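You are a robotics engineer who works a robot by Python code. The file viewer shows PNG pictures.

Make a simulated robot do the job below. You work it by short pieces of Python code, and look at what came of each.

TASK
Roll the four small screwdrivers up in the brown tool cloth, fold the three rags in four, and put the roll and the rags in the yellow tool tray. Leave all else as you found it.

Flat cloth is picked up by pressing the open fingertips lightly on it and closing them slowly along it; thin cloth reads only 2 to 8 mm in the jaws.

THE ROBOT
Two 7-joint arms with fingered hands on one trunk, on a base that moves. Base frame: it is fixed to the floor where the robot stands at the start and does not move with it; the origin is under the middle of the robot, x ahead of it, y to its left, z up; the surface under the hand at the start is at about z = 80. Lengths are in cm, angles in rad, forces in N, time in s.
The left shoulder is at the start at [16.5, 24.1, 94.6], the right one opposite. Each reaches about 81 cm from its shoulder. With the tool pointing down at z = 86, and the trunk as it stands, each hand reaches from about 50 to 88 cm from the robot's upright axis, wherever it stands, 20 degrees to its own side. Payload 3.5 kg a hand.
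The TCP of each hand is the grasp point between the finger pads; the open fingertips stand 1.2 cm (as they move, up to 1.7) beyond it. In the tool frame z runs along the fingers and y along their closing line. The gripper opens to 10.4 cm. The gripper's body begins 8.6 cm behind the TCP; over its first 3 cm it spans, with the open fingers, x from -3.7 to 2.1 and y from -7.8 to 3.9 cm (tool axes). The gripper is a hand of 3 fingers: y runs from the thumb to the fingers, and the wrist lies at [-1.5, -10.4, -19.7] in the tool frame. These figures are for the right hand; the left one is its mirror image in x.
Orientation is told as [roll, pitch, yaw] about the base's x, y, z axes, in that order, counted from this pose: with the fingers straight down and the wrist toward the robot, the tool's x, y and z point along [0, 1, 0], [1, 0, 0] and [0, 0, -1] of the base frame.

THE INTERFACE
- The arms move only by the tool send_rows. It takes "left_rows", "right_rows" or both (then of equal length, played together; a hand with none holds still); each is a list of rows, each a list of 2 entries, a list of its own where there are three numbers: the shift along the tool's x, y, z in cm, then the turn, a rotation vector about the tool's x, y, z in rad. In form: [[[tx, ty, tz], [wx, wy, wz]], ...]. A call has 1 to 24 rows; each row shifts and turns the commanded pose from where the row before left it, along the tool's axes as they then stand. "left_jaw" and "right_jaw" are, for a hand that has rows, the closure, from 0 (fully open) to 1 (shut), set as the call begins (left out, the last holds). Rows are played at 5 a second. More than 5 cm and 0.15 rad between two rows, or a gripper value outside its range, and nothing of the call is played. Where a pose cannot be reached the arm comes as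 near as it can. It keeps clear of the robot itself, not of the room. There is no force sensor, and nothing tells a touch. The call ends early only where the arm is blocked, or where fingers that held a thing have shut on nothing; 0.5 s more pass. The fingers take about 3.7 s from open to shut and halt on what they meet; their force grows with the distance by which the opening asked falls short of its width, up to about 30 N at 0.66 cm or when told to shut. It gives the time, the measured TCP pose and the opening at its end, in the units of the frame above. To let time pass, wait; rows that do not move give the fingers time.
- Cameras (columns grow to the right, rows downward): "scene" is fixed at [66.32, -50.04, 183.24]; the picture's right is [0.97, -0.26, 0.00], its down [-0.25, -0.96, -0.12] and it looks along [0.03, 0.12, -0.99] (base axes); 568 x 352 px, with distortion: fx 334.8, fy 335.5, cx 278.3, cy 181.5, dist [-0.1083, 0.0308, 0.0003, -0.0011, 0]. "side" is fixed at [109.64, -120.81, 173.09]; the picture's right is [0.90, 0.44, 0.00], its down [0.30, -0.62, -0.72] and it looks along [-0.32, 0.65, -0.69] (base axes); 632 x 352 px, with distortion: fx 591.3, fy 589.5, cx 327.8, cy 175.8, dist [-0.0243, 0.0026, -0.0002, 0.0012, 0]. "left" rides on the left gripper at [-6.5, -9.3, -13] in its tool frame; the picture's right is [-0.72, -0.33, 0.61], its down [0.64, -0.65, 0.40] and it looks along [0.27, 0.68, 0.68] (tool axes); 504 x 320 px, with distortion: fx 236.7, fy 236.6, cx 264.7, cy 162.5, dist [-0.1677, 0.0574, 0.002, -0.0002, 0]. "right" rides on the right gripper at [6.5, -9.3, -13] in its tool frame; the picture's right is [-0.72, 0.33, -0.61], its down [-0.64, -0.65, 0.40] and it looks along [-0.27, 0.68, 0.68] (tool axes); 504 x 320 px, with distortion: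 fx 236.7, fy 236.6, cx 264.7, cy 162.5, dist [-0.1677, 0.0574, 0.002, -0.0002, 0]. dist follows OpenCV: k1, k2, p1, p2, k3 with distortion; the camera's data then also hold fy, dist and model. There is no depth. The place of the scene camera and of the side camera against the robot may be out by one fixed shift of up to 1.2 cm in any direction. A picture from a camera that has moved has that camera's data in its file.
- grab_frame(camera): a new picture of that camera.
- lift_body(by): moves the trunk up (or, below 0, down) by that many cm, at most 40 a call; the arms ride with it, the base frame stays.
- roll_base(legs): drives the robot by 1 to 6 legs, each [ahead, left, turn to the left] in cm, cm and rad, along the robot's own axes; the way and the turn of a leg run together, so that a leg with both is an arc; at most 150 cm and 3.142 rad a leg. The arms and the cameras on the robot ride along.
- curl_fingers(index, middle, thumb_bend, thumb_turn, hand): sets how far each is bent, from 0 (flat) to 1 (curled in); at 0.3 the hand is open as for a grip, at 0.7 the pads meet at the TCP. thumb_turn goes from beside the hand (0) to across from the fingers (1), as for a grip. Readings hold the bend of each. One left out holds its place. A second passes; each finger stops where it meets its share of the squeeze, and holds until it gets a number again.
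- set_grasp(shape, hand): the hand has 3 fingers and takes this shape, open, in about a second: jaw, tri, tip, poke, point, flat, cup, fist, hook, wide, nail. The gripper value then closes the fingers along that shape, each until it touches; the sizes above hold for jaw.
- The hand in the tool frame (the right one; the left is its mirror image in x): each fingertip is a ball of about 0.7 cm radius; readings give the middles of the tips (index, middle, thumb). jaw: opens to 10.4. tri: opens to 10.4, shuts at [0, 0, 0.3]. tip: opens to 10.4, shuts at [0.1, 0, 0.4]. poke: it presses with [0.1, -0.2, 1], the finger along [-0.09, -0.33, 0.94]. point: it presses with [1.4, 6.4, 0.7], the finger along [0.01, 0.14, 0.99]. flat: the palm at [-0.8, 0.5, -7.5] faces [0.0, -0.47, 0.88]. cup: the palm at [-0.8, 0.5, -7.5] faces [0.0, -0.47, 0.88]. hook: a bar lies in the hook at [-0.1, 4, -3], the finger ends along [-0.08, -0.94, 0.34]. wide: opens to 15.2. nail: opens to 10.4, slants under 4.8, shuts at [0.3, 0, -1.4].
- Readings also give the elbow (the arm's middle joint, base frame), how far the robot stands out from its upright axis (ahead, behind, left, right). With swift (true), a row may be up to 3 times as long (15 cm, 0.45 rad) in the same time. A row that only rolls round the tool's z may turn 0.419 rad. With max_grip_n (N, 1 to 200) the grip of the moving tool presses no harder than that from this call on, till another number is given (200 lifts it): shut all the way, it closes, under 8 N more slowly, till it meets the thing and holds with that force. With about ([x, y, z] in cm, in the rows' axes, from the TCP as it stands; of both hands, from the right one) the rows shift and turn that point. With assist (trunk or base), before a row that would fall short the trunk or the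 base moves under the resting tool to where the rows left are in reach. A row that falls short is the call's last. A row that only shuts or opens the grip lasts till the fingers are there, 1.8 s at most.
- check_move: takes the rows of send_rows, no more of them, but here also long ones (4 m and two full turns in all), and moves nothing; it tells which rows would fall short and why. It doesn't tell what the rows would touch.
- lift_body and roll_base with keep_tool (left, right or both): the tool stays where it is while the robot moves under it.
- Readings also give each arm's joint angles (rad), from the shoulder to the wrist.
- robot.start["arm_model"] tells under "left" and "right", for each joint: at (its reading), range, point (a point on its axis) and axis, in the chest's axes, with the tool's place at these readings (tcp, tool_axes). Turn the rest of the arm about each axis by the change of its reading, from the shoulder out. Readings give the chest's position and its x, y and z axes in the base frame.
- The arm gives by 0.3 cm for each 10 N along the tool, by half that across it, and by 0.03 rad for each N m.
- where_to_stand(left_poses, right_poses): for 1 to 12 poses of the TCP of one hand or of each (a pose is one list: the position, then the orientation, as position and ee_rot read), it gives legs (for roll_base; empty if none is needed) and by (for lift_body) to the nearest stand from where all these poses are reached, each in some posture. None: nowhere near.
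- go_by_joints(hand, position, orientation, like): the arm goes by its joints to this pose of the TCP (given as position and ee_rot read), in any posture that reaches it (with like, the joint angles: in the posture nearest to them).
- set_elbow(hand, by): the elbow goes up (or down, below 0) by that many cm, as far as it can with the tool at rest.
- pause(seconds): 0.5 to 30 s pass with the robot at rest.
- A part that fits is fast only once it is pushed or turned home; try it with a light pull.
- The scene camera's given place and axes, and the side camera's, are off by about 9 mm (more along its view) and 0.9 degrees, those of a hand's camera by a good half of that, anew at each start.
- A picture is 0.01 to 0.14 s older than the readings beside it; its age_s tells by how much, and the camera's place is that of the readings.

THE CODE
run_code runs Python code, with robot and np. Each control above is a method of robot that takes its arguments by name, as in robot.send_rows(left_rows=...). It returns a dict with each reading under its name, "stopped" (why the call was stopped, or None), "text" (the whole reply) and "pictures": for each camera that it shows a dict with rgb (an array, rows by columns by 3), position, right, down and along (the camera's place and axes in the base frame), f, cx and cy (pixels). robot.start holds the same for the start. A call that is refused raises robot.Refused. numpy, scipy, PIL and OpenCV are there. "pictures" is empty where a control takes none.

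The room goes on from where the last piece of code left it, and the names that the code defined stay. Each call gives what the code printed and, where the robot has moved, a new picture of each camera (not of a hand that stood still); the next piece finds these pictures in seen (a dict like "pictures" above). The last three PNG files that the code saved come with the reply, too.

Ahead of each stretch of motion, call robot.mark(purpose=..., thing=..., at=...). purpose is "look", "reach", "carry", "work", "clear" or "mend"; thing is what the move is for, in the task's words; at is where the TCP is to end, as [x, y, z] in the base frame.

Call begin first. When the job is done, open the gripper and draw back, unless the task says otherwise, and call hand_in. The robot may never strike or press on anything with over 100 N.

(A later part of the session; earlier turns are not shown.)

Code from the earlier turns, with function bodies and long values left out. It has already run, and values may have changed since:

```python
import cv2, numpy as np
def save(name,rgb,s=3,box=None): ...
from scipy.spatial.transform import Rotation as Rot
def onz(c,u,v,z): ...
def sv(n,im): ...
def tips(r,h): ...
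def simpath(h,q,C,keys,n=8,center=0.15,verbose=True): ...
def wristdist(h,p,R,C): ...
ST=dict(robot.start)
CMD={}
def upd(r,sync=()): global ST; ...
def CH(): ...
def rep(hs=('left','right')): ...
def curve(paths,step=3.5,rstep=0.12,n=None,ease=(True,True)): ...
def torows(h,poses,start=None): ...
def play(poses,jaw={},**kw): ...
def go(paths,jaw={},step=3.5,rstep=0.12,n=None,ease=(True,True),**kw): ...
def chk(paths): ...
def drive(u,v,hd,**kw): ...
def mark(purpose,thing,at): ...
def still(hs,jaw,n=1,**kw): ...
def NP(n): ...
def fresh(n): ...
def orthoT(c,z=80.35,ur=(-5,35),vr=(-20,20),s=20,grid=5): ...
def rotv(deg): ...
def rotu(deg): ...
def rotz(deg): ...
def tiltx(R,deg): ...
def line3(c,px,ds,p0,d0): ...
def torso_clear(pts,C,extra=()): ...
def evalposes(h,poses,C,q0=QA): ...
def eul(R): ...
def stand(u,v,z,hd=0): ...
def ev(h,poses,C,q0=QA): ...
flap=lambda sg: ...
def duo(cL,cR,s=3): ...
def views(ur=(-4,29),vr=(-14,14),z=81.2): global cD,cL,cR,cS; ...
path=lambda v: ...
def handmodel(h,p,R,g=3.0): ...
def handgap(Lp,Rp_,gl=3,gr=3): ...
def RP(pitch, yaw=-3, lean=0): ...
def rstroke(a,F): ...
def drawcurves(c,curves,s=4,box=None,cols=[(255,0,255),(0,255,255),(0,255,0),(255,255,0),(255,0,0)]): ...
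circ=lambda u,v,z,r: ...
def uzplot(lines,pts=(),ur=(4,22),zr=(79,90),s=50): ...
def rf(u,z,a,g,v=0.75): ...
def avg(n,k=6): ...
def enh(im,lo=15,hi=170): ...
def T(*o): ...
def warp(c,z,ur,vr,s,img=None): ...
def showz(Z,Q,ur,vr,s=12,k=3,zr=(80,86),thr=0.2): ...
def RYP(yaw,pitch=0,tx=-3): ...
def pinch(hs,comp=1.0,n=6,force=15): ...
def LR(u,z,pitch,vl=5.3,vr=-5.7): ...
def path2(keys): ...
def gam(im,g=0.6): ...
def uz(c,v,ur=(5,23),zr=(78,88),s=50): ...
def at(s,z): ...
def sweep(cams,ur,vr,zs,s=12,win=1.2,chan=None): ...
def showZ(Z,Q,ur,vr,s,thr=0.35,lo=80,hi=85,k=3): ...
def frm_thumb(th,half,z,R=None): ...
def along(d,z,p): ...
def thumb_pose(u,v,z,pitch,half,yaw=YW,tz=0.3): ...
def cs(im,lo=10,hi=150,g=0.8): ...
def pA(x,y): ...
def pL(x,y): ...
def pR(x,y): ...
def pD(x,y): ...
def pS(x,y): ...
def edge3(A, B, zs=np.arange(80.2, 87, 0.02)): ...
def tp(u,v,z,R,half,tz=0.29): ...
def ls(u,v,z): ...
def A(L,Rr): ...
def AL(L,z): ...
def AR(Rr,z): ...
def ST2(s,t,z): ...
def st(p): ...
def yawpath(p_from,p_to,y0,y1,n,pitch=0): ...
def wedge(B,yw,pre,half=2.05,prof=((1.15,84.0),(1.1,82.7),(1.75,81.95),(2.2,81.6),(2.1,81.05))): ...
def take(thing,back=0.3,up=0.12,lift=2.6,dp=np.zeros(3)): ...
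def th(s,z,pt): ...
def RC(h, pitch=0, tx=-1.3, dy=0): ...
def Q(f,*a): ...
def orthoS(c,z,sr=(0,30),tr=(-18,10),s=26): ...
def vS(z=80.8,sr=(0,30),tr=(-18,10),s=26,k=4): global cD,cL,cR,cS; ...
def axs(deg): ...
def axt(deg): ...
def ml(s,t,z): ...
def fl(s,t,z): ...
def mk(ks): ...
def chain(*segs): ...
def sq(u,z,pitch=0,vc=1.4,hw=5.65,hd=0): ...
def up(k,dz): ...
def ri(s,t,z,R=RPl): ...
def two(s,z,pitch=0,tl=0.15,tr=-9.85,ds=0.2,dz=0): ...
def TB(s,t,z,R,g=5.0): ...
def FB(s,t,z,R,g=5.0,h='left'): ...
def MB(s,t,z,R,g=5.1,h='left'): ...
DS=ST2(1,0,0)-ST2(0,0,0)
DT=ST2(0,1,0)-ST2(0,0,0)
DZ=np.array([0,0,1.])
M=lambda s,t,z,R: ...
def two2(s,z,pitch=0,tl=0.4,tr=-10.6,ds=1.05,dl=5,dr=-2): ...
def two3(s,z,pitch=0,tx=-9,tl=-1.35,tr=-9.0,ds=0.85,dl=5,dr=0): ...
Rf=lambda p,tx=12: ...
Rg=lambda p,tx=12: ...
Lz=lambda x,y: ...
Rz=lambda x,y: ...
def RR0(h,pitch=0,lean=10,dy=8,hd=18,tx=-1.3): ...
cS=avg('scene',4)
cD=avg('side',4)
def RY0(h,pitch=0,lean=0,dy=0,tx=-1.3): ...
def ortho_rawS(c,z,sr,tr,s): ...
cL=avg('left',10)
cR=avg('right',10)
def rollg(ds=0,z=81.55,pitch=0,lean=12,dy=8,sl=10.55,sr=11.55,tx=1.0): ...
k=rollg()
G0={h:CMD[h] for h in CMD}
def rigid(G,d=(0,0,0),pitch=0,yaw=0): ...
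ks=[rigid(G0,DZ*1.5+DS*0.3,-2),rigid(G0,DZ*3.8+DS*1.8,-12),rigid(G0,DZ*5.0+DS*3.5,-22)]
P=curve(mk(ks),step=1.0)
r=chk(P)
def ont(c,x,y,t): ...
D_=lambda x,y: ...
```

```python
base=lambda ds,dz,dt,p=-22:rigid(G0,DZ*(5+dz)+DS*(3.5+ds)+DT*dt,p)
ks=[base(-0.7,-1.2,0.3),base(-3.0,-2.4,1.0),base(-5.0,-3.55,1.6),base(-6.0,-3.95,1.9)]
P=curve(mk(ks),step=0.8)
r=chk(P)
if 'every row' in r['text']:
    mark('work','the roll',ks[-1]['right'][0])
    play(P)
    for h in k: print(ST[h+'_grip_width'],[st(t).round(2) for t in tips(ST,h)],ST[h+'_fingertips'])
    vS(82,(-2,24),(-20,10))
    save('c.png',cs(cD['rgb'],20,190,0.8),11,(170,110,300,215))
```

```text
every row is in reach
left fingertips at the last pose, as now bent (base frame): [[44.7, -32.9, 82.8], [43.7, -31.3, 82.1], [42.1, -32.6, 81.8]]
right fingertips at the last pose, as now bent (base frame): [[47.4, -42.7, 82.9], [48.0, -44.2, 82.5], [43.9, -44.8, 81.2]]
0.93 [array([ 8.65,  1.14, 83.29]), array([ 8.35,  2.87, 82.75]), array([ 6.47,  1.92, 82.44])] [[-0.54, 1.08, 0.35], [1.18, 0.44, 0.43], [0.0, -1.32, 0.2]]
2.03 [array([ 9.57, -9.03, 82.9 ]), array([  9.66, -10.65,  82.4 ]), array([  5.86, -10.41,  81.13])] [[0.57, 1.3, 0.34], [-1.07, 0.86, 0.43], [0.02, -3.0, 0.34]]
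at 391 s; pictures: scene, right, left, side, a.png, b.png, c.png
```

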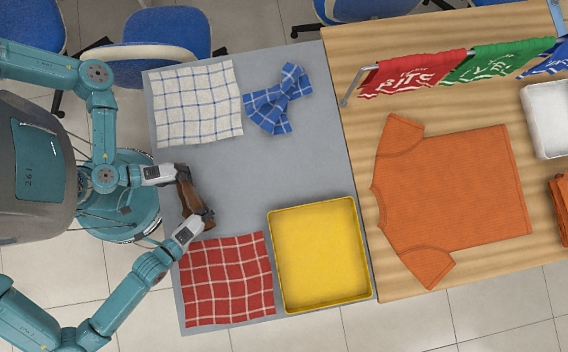

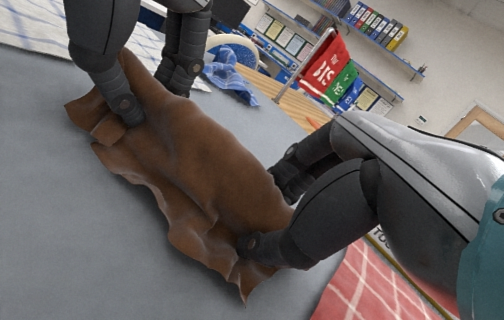

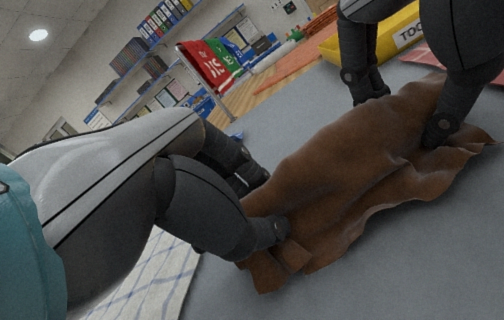

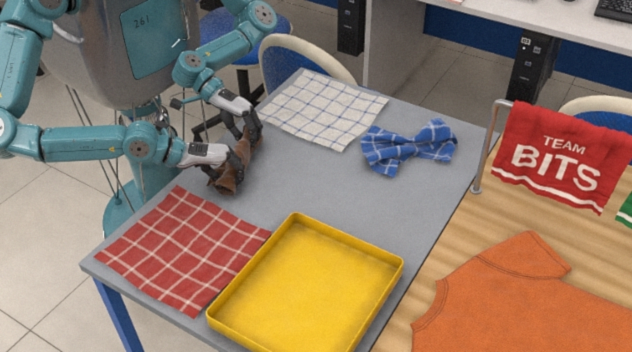

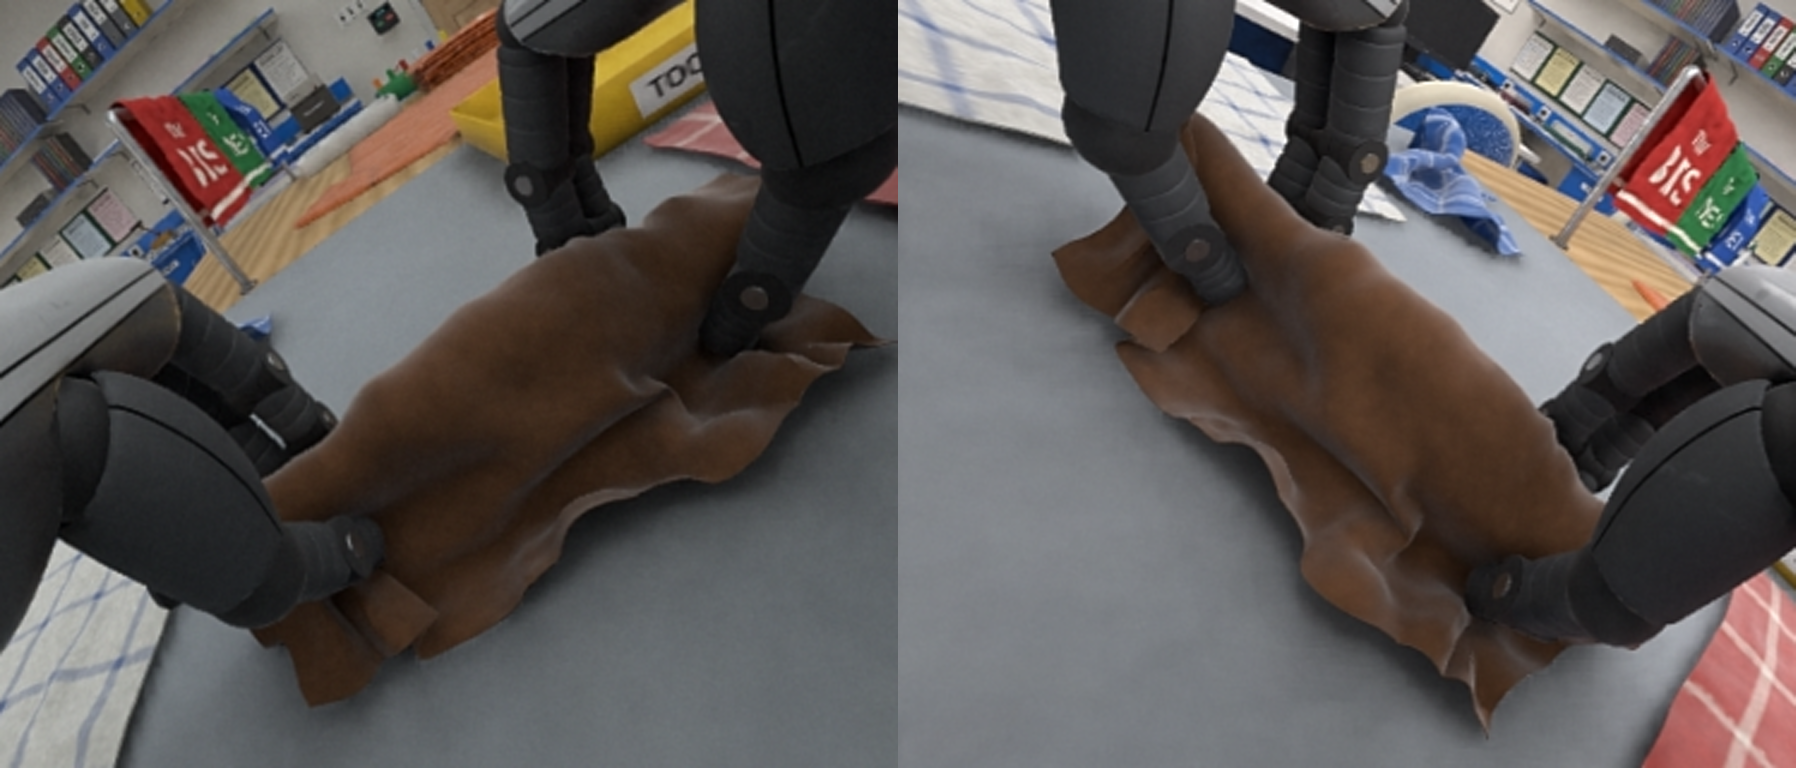

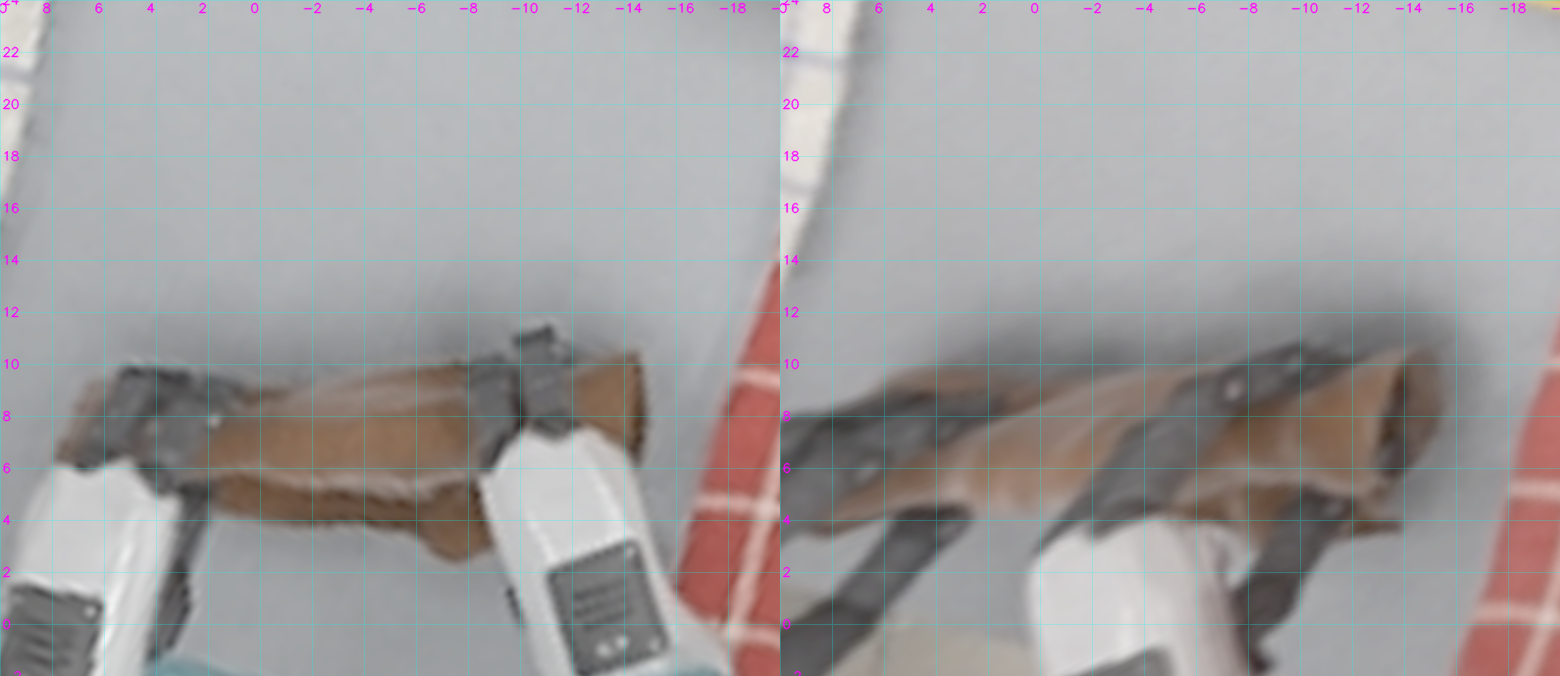

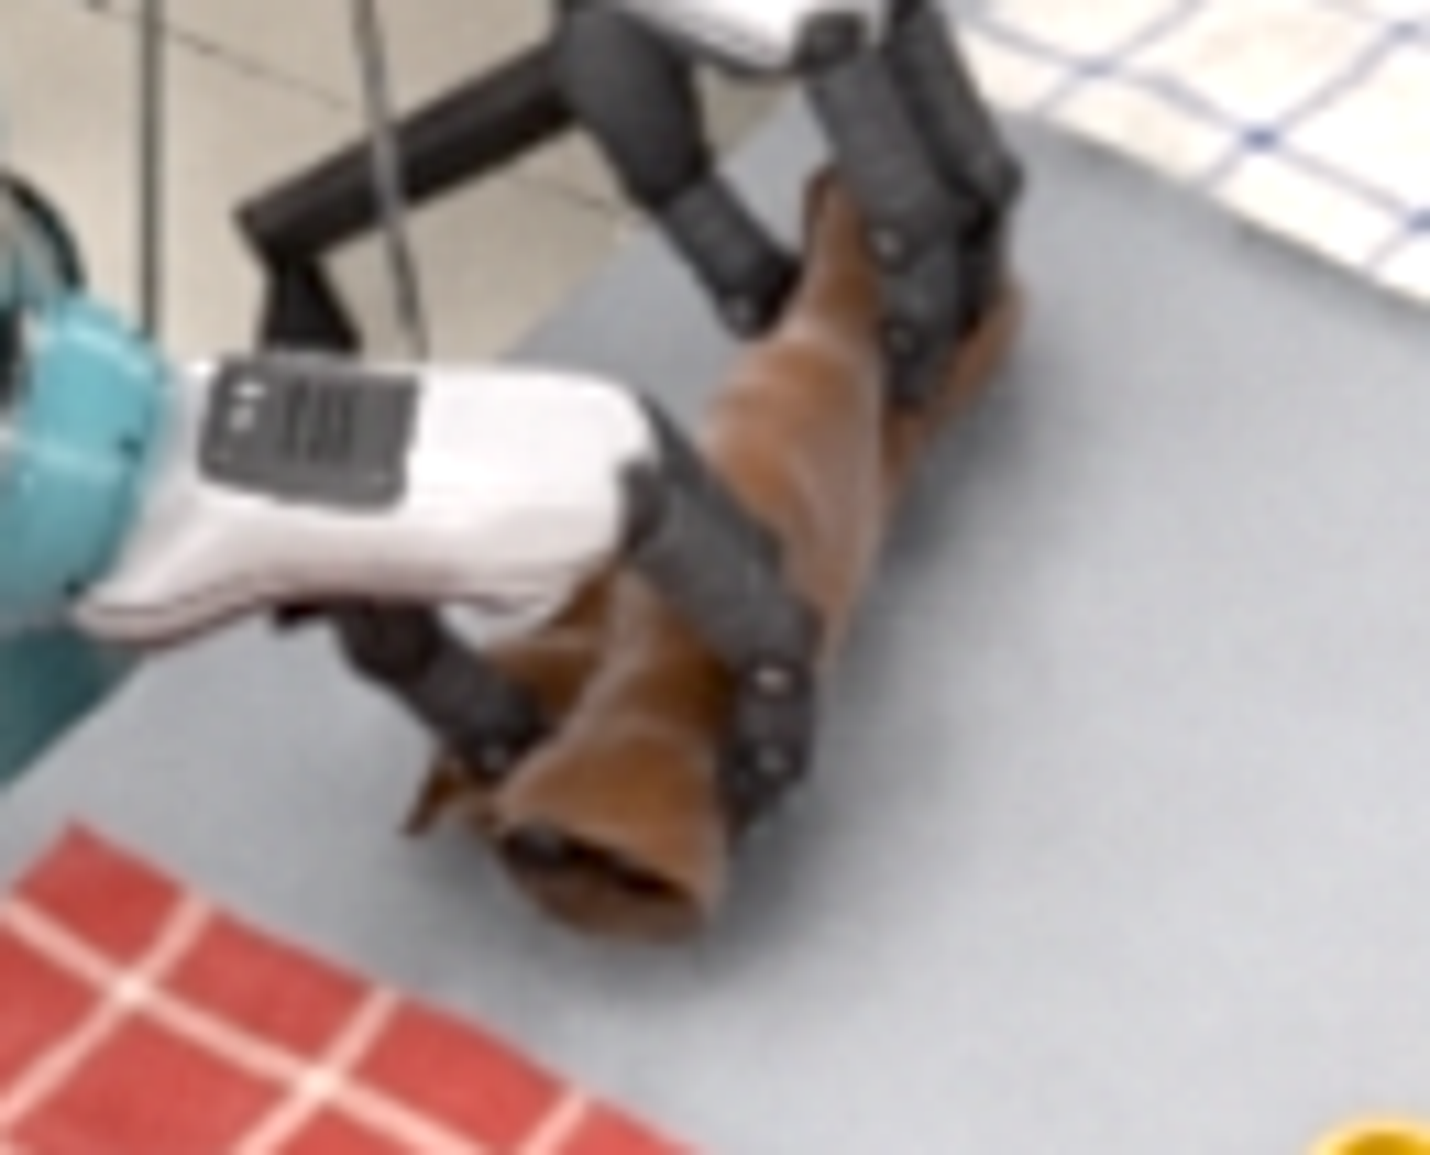

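```python
rep()
G1={h:CMD[h] for h in CMD}
ks=[rigid(G1,DZ*1.0+DS*0.7,12),rigid(G1,DZ*1.2+DS*2.0,32),rigid(G1,DZ*0.9+DS*3.3,50),rigid(G1,DZ*0.5+DS*4.3,62)]
for kk in ks:
    print(handgap(kk['left'],kk['right'],1.5,2),[[st(kk[h][0]+kk[h][1]@np.array(t)).round(1).tolist() for t in ST[h+'_fingertips']] for h in kk])
P=curve(mk(ks),step=0.9,rstep=0.11)
print(len(P['left']))
r=chk(P)
```

```text
t 390.1 stopped: None base [-3.57, -19.63, -0.088] chest [2.07, -20.35, 117.15]
  left uvz [ 6.88  3.74 83.13] err [ 0.06 -0.    0.53] rot err 0.004 w 0.93 elbow [27.5, -1.4, 95.9] q [ 0.95 -0.   -1.51  1.67 -0.25 -1.68  1.66]
     tips [[8.06, 3.34, 83.29], [7.32, 4.94, 82.75], [5.75, 3.52, 82.44]] tool [[-0.54, 1.08, 0.35], [1.18, 0.44, 0.43], [0.0, -1.32, 0.2]] bend [0.67, 0.71, 0.64, 1.0]
  right uvz [10.72 -7.39 82.61] err [-0.11 -0.03  0.01] rot err 0.008 w 2.03 elbow [8.4, -68.9, 100.1] q [ 0.53  0.97 -0.77  1.92  0.76 -0.44  0.37]
     tips [[11.58, -6.24, 82.9], [12.09, -7.79, 82.4], [8.36, -8.54, 81.13]] tool [[0.57, 1.3, 0.34], [-1.07, 0.86, 0.43], [0.02, -3.0, 0.34]] bend [0.66, 0.68, 0.55, 1.0]
(2.1, 13, 13) [[[9.3, 1.2, 83.6], [8.9, 2.9, 83.1], [7.0, 1.9, 83.2]], [[10.4, -9.0, 83.6], [10.4, -10.7, 83.2], [6.4, -10.4, 82.7]]]
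(2.1, 13, 13) [[[10.5, 1.1, 83.4], [10.0, 2.9, 83.0], [8.2, 1.9, 83.8]], [[11.7, -9.0, 83.4], [11.5, -10.7, 83.0], [7.6, -10.4, 83.9]]]
(2.1, 13, 13) [[[11.7, 1.1, 82.9], [11.0, 2.8, 82.6], [9.6, 1.9, 83.9]], [[12.8, -9.0, 82.8], [12.5, -10.7, 82.5], [9.1, -10.4, 84.6]]]
(2.1, 13, 13) [[[12.5, 1.1, 82.3], [11.8, 2.8, 82.2], [10.7, 1.9, 83.8]], [[13.6, -9.1, 82.2], [13.3, -10.7, 82.0], [10.4, -10.4, 84.7]]]
12
every row is in reach
left fingertips at the last pose, as now bent (base frame): [[48.5, -32.3, 82.3], [47.5, -30.7, 82.2], [46.5, -31.7, 83.7]]
right fingertips at the last pose, as now bent (base frame): [[51.1, -42.1, 82.2], [51.2, -43.8, 82.0], [48.3, -44.1, 84.8]]
at 394 s; pictures: scene, side
```

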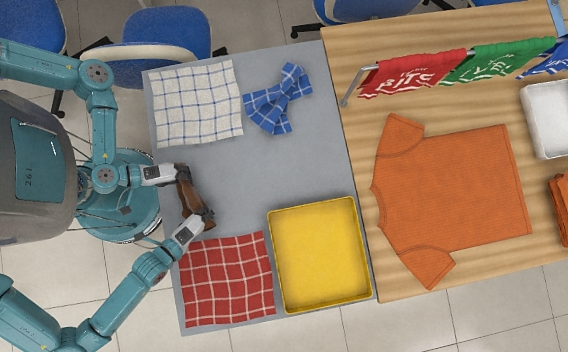

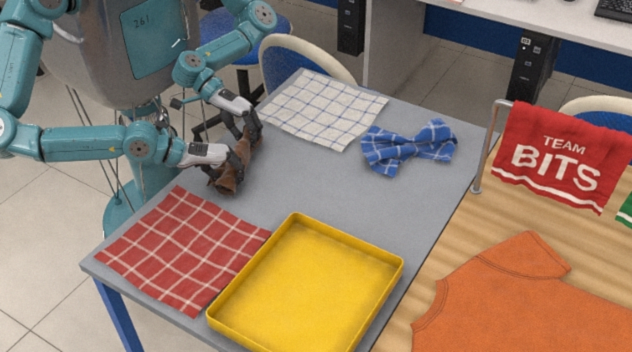

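```python
ks=[rigid(G1,DZ*1.1+DS*0.7,12),rigid(G1,DZ*1.35+DS*2.0,32),rigid(G1,DZ*0.95+DS*3.3,50),rigid(G1,DZ*0.35+DS*4.4,64)]
P=curve(mk(ks),step=0.9,rstep=0.11)
mark('work','the roll',ks[-1]['right'][0])
play(P)
rep()
vS(82,(-2,24),(-20,10))
save('c.png',cs(cD['rgb'],20,190,0.8),11,(180,110,310,215))
```

```text
t 397.4 stopped: None base [-3.57, -19.63, -0.088] chest [2.11, -20.36, 117.11]
  left uvz [11.    4.88 82.91] err [-0.06  0.01 -0.04] rot err 0.006 w 0.67 elbow [32.1, -2.6, 102.3] q [ 1.17 -0.04 -0.99  0.98  0.97 -1.47  1.16]
     tips [[11.66, 4.38, 82.27], [10.51, 5.69, 82.21], [9.89, 4.54, 83.69]] tool [[-0.5, 0.86, 0.3], [1.09, 0.16, 0.43], [-0.13, -1.38, 0.21]] bend [0.7, 0.71, 0.64, 1.0]
  right uvz [14.95 -6.2  83.02] err [-0.13  0.02  0.07] rot err 0.005 w 0.93 elbow [29.8, -51.6, 107.4] q [ 1.36  0.24 -1.09  0.6   1.29 -1.58 -0.02]
     tips [[15.04, -5.36, 82.28], [15.15, -7.21, 82.66], [13.42, -7.16, 84.14]] tool [[0.58, 0.85, 0.45], [-1.08, -0.01, 0.15], [-0.19, -2.1, 0.28]] bend [0.68, 0.72, 0.59, 1.0]
at 398 s; pictures: scene, right, left, side, a.png, b.png, c.png
```

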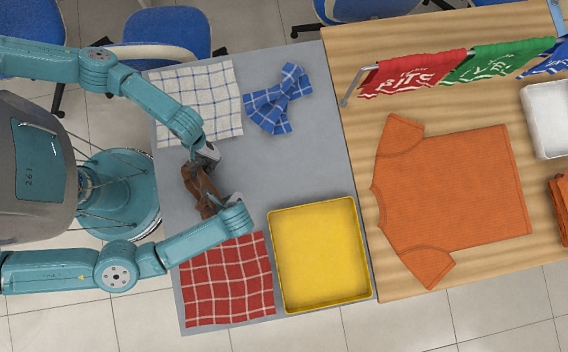

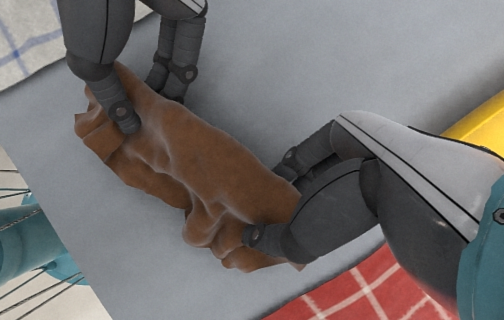

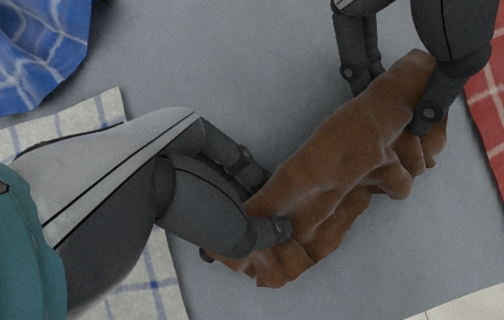

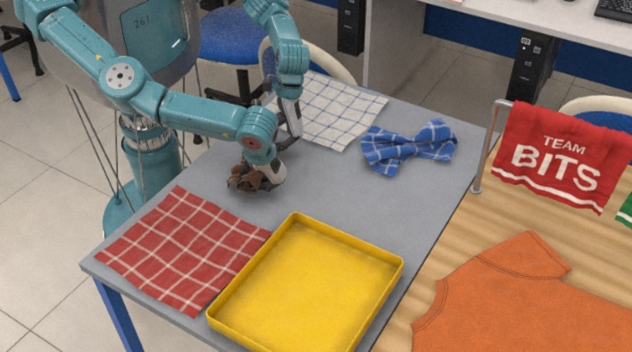

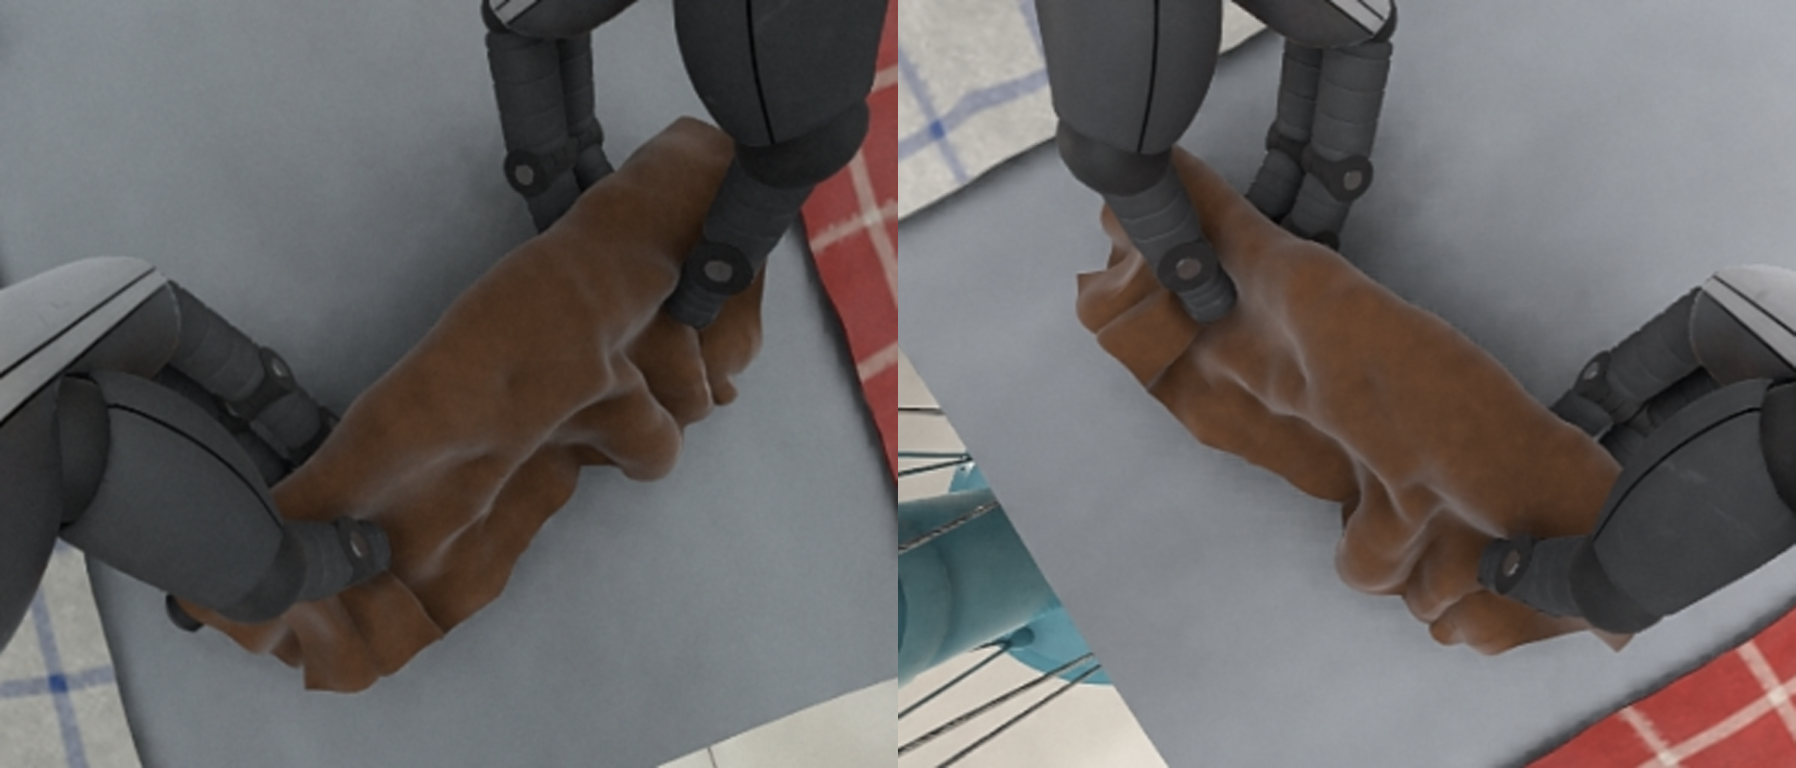

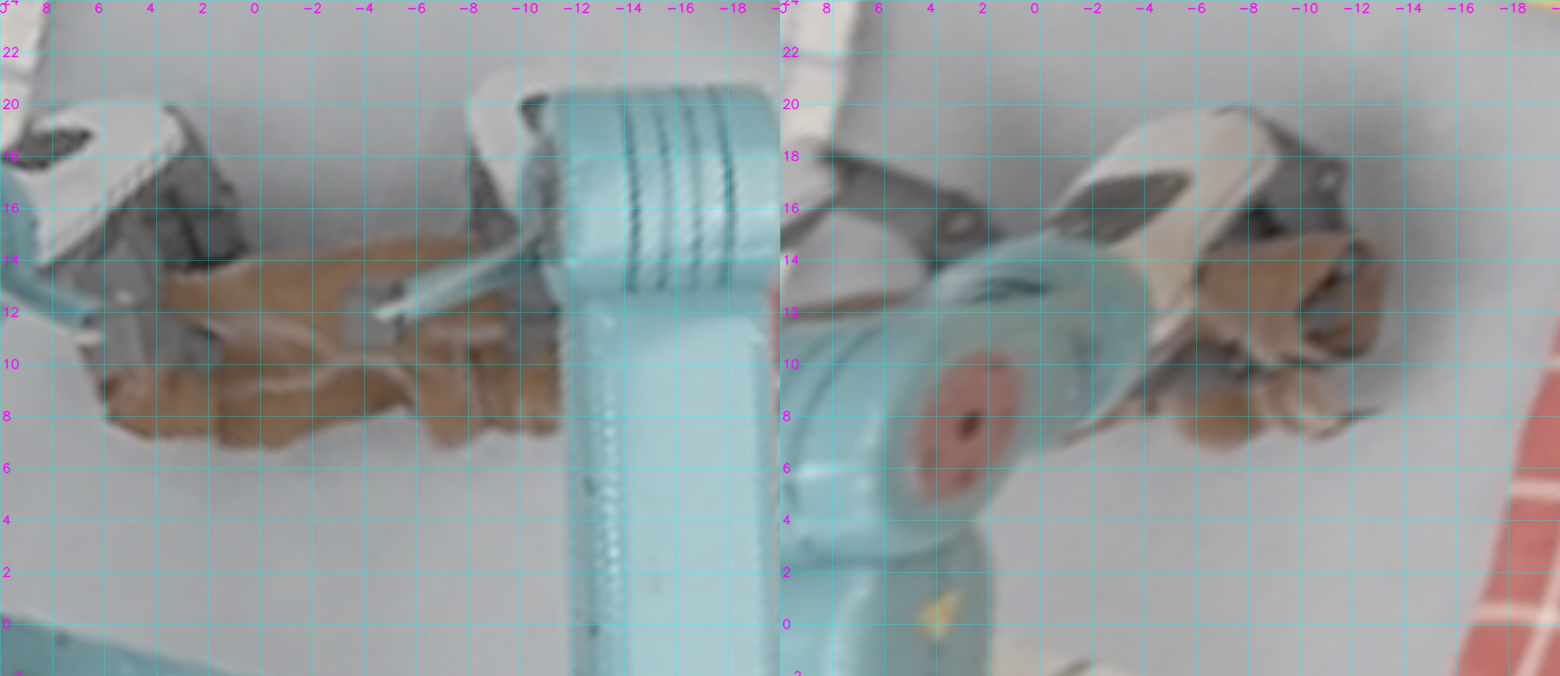

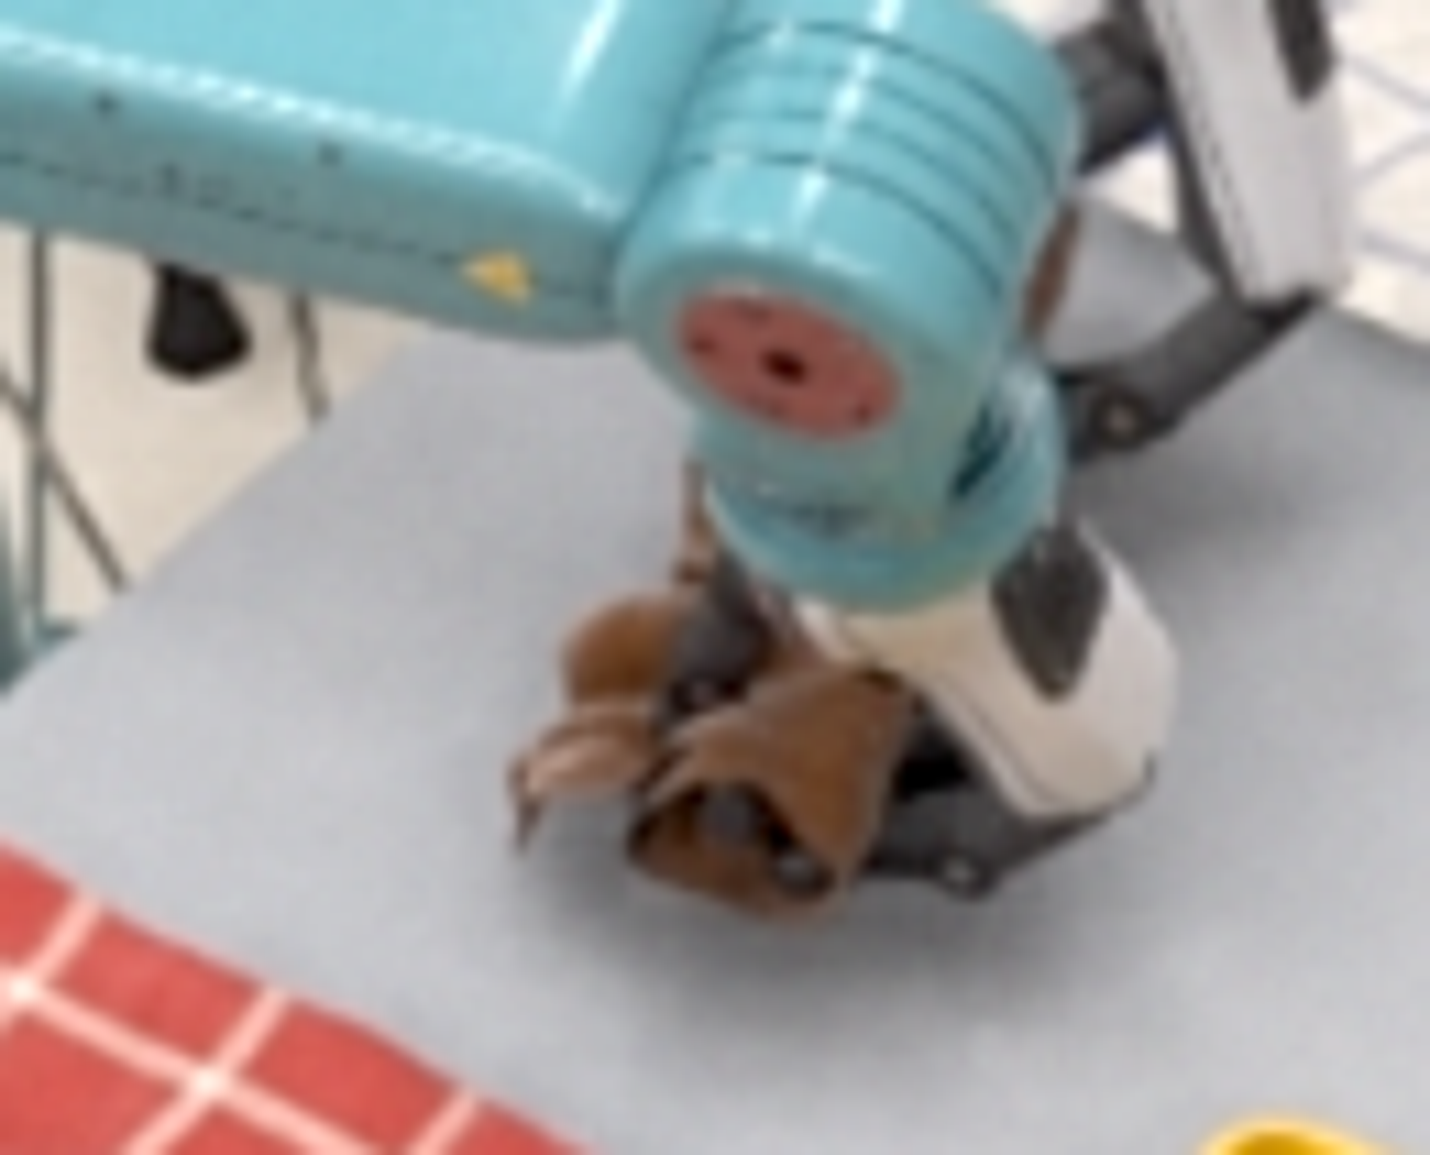

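```python
G2={h:CMD[h] for h in CMD}
ks=[rigid(G2,DS*0.3*i+DZ*[-0.1,-0.1,0.1,0.35,0.6][i-1],0) for i in (1,2,3,4,5)]
P=curve(mk([rigid(G2,DS*2.6+DZ*1.0,-4),rigid(G2,DS*3.3+DZ*3.2,-18),rigid(G2,DS*2.5+DZ*6.5,-36)]),step=1.6,ease=(False,True))
PP={h:[kk[h] for kk in ks] for h in G2}
CM=dict(CMD);CMD.update(ks[-1]);P=curve(mk([rigid(G2,DS*2.6+DZ*1.0,-4),rigid(G2,DS*3.3+DZ*3.2,-18),rigid(G2,DS*2.5+DZ*6.5,-36)]),step=1.6,ease=(False,True));CMD.update(CM)
PP={h:PP[h]+P[h] for h in PP}
r=chk(PP)
if 'every row' in r['text']:
    mark('clear','the roll',PP['right'][-1][0])
    play(PP,{'left':0.5,'right':0.5})
    rep()
    vS(82,(-2,24),(-20,10))
    save('c.png',cs(cD['rgb'],20,190,0.8),11,(180,110,310,215))
```

```text
every row is in reach
left fingertips at the last pose, as now bent (base frame): [[51.2, -31.8, 89.1], [50.1, -30.1, 88.8], [48.8, -31.5, 89.3]]
right fingertips at the last pose, as now bent (base frame): [[53.7, -41.7, 89.2], [53.5, -43.6, 89.1], [51.2, -43.4, 89.4]]
t 403.3 stopped: None base [-3.57, -19.62, -0.088] chest [2.09, -20.36, 117.14]
  left uvz [13.49  5.53 89.5 ] err [0.01 0.   0.05] rot err 0.006 w 5.34 elbow [34.8, 1.1, 107.2] q [ 1.39  0.1  -1.4   1.5   0.67 -1.46  1.61]
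     tips [[16.87, 5.4, 88.94], [16.47, 7.07, 88.54], [10.05, 4.88, 89.56]] tool [[-0.63, 3.34, 0.42], [1.13, 3.27, 0.44], [0.01, -3.5, 0.25]] bend [0.5, 0.5, 0.51, 1.0]
  right uvz [17.4  -5.61 89.52] err [-0.1  -0.03  0.07] rot err 0.004 w 5.28 elbow [22.3, -63.3, 104.5] q [ 1.15  0.67 -0.91  1.5   1.19 -1.2   0.24]
     tips [[20.06, -3.54, 89.08], [20.75, -5.07, 88.62], [14.36, -6.99, 89.55]] tool [[0.59, 3.33, 0.29], [-1.15, 3.29, 0.38], [0.08, -3.33, 0.28]] bend [0.5, 0.5, 0.5, 1.0]
at 403 s; pictures: scene, right, left, side, a.png, b.png, c.png
```

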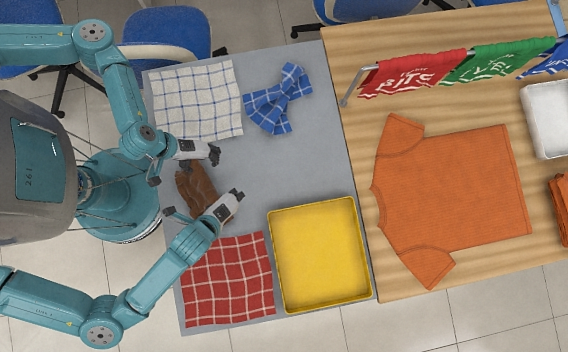

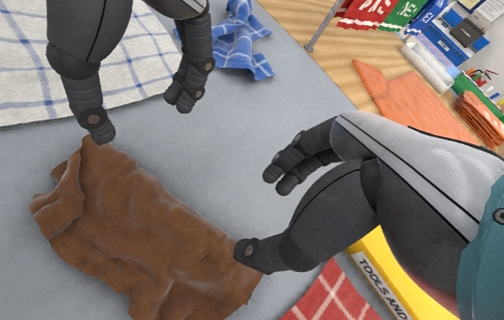

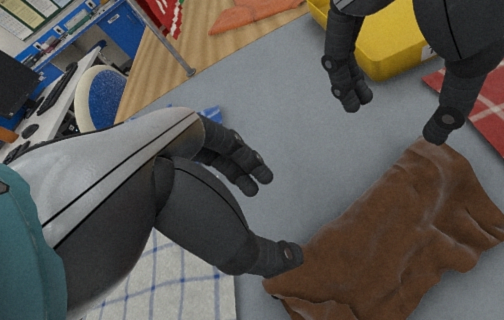

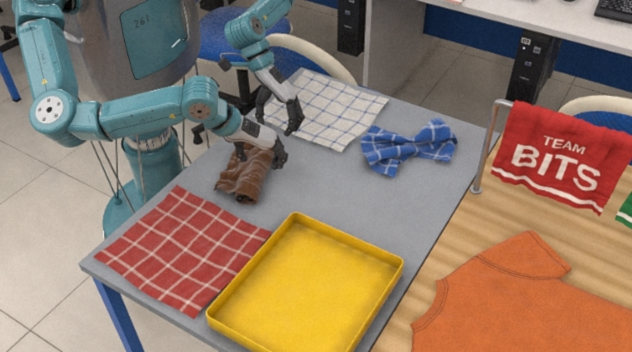

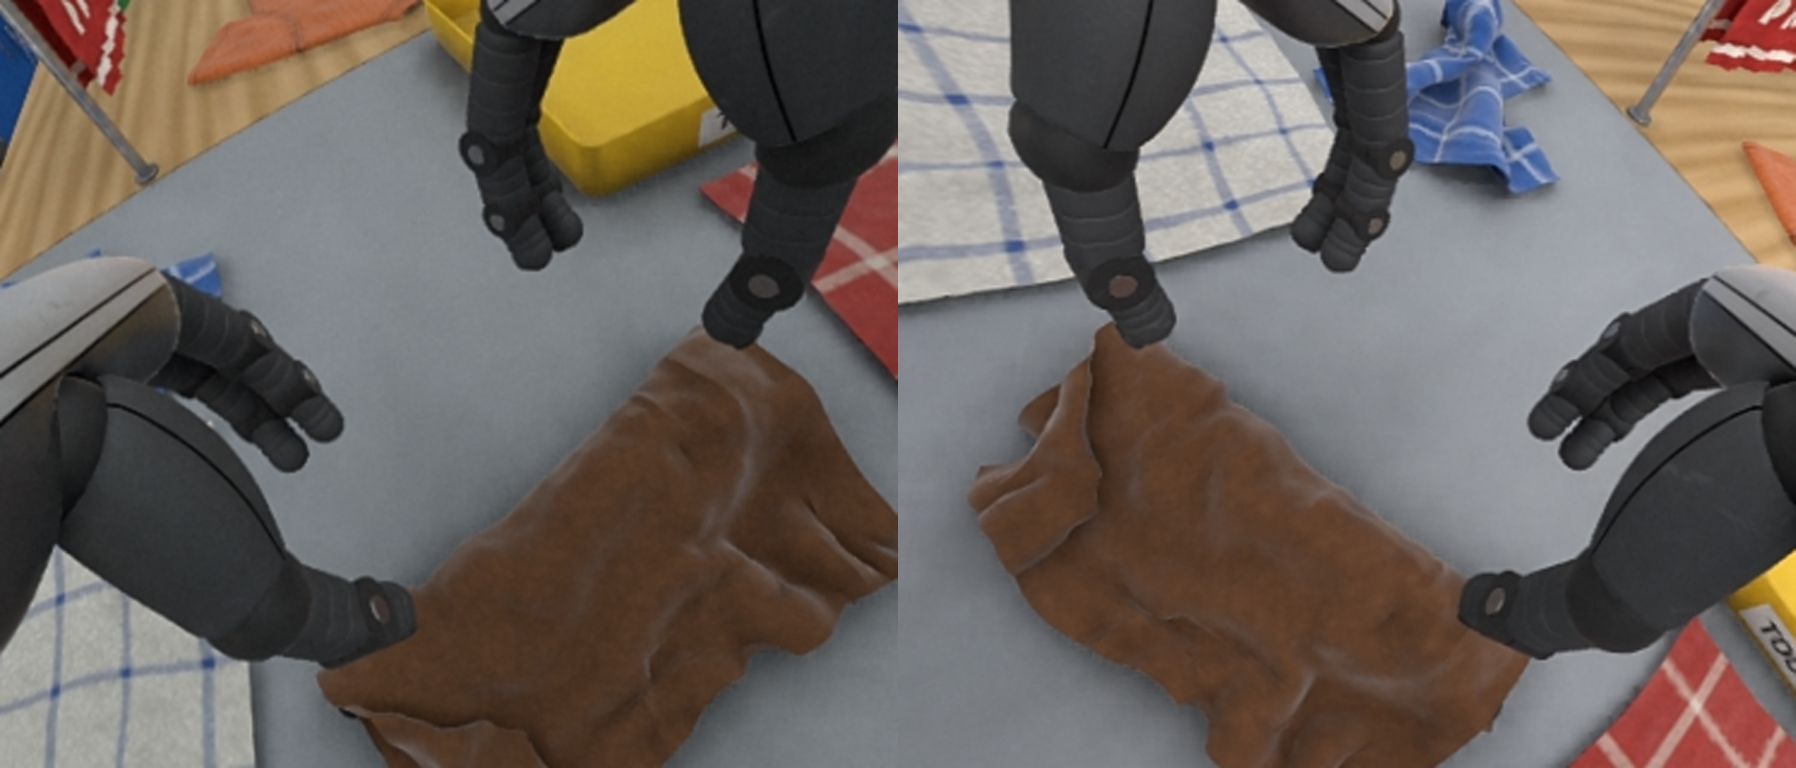

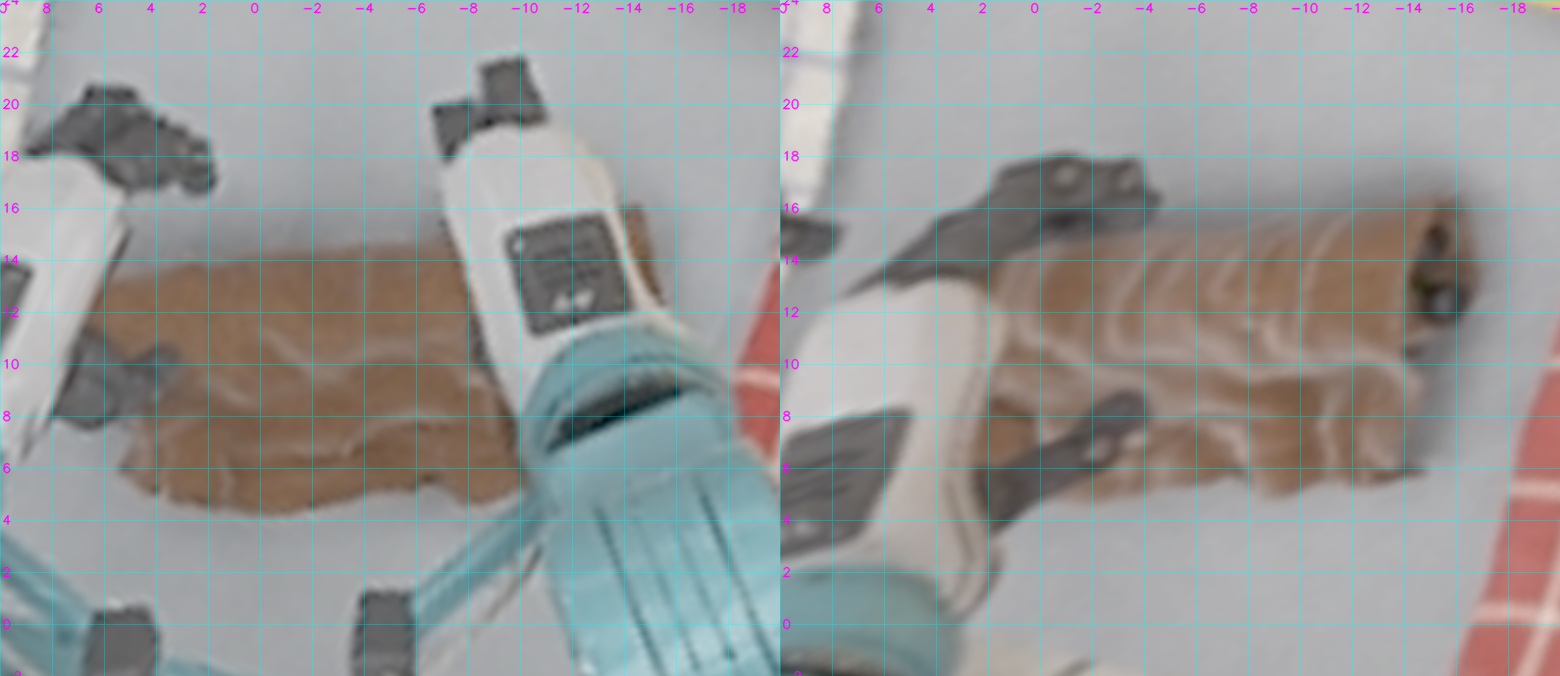

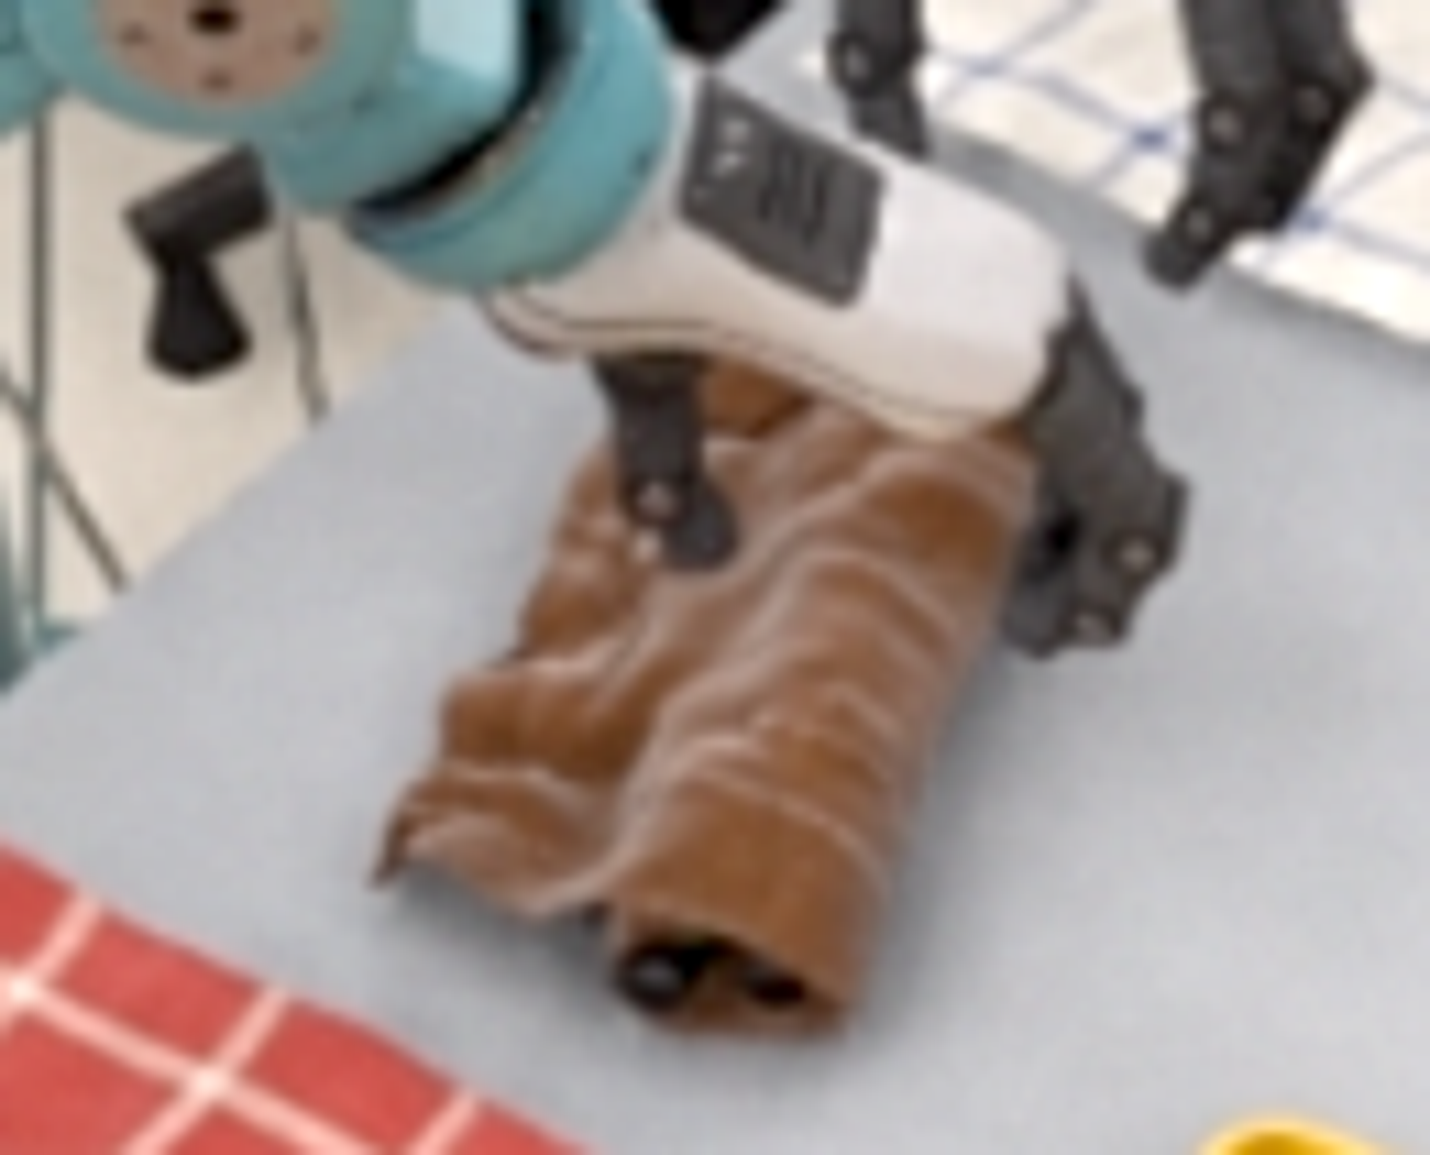

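```python
D_=lambda x,y:(cD,180+(x+.5)/11-.5,110+(y+.5)/11-.5)
for nm,p in (('green',(658,975)),('red',(775,990))): print(nm,st(onz(*D_(*p),81.25)).round(2))
print('tailcorner',st(onz(*D_(375,880),80.4)).round(2))
print('left butt',Q(AL,(350,712),81.8))
for p in [(320,680),(420,585),(500,520),(570,450),(630,400),(690,335)]: print('L front',Q(AL,p,82.2))
for p in [(1105,325),(1220,385),(1280,440),(1340,490),(1460,575)]: print('R front',Q(AR,p,82.2))
sv('c.png',np.hstack([orthoS(c,81.5,(0,20),(-18,10),30) for c in (cL,cR)]))
sv('b.png',np.hstack([orthoS(c,81.5,(0,20),(-18,10),30) for c in (cS,cD)]))
```

```text
green [ 11.98 -14.89  81.25]
red [ 14.4  -14.62  81.25]
tailcorner [  4.87 -13.25  80.4 ]
left butt [10.93  6.73 81.8 ]
L front [12.51  7.14 82.2 ]
L front [13.47  1.74 82.2 ]
L front [13.76 -2.31 82.2 ]
L front [14.38 -6.25 82.2 ]
L front [14.54 -9.49 82.2 ]
L front [ 15.17 -13.4   82.2 ]
R front [12.02  7.45 82.2 ]
R front [13.73  2.29 82.2 ]
R front [13.87 -1.19 82.2 ]
R front [14.11 -4.39 82.2 ]
R front [ 14.91 -10.34  82.2 ]
at 403 s; pictures: c.png, b.png
```

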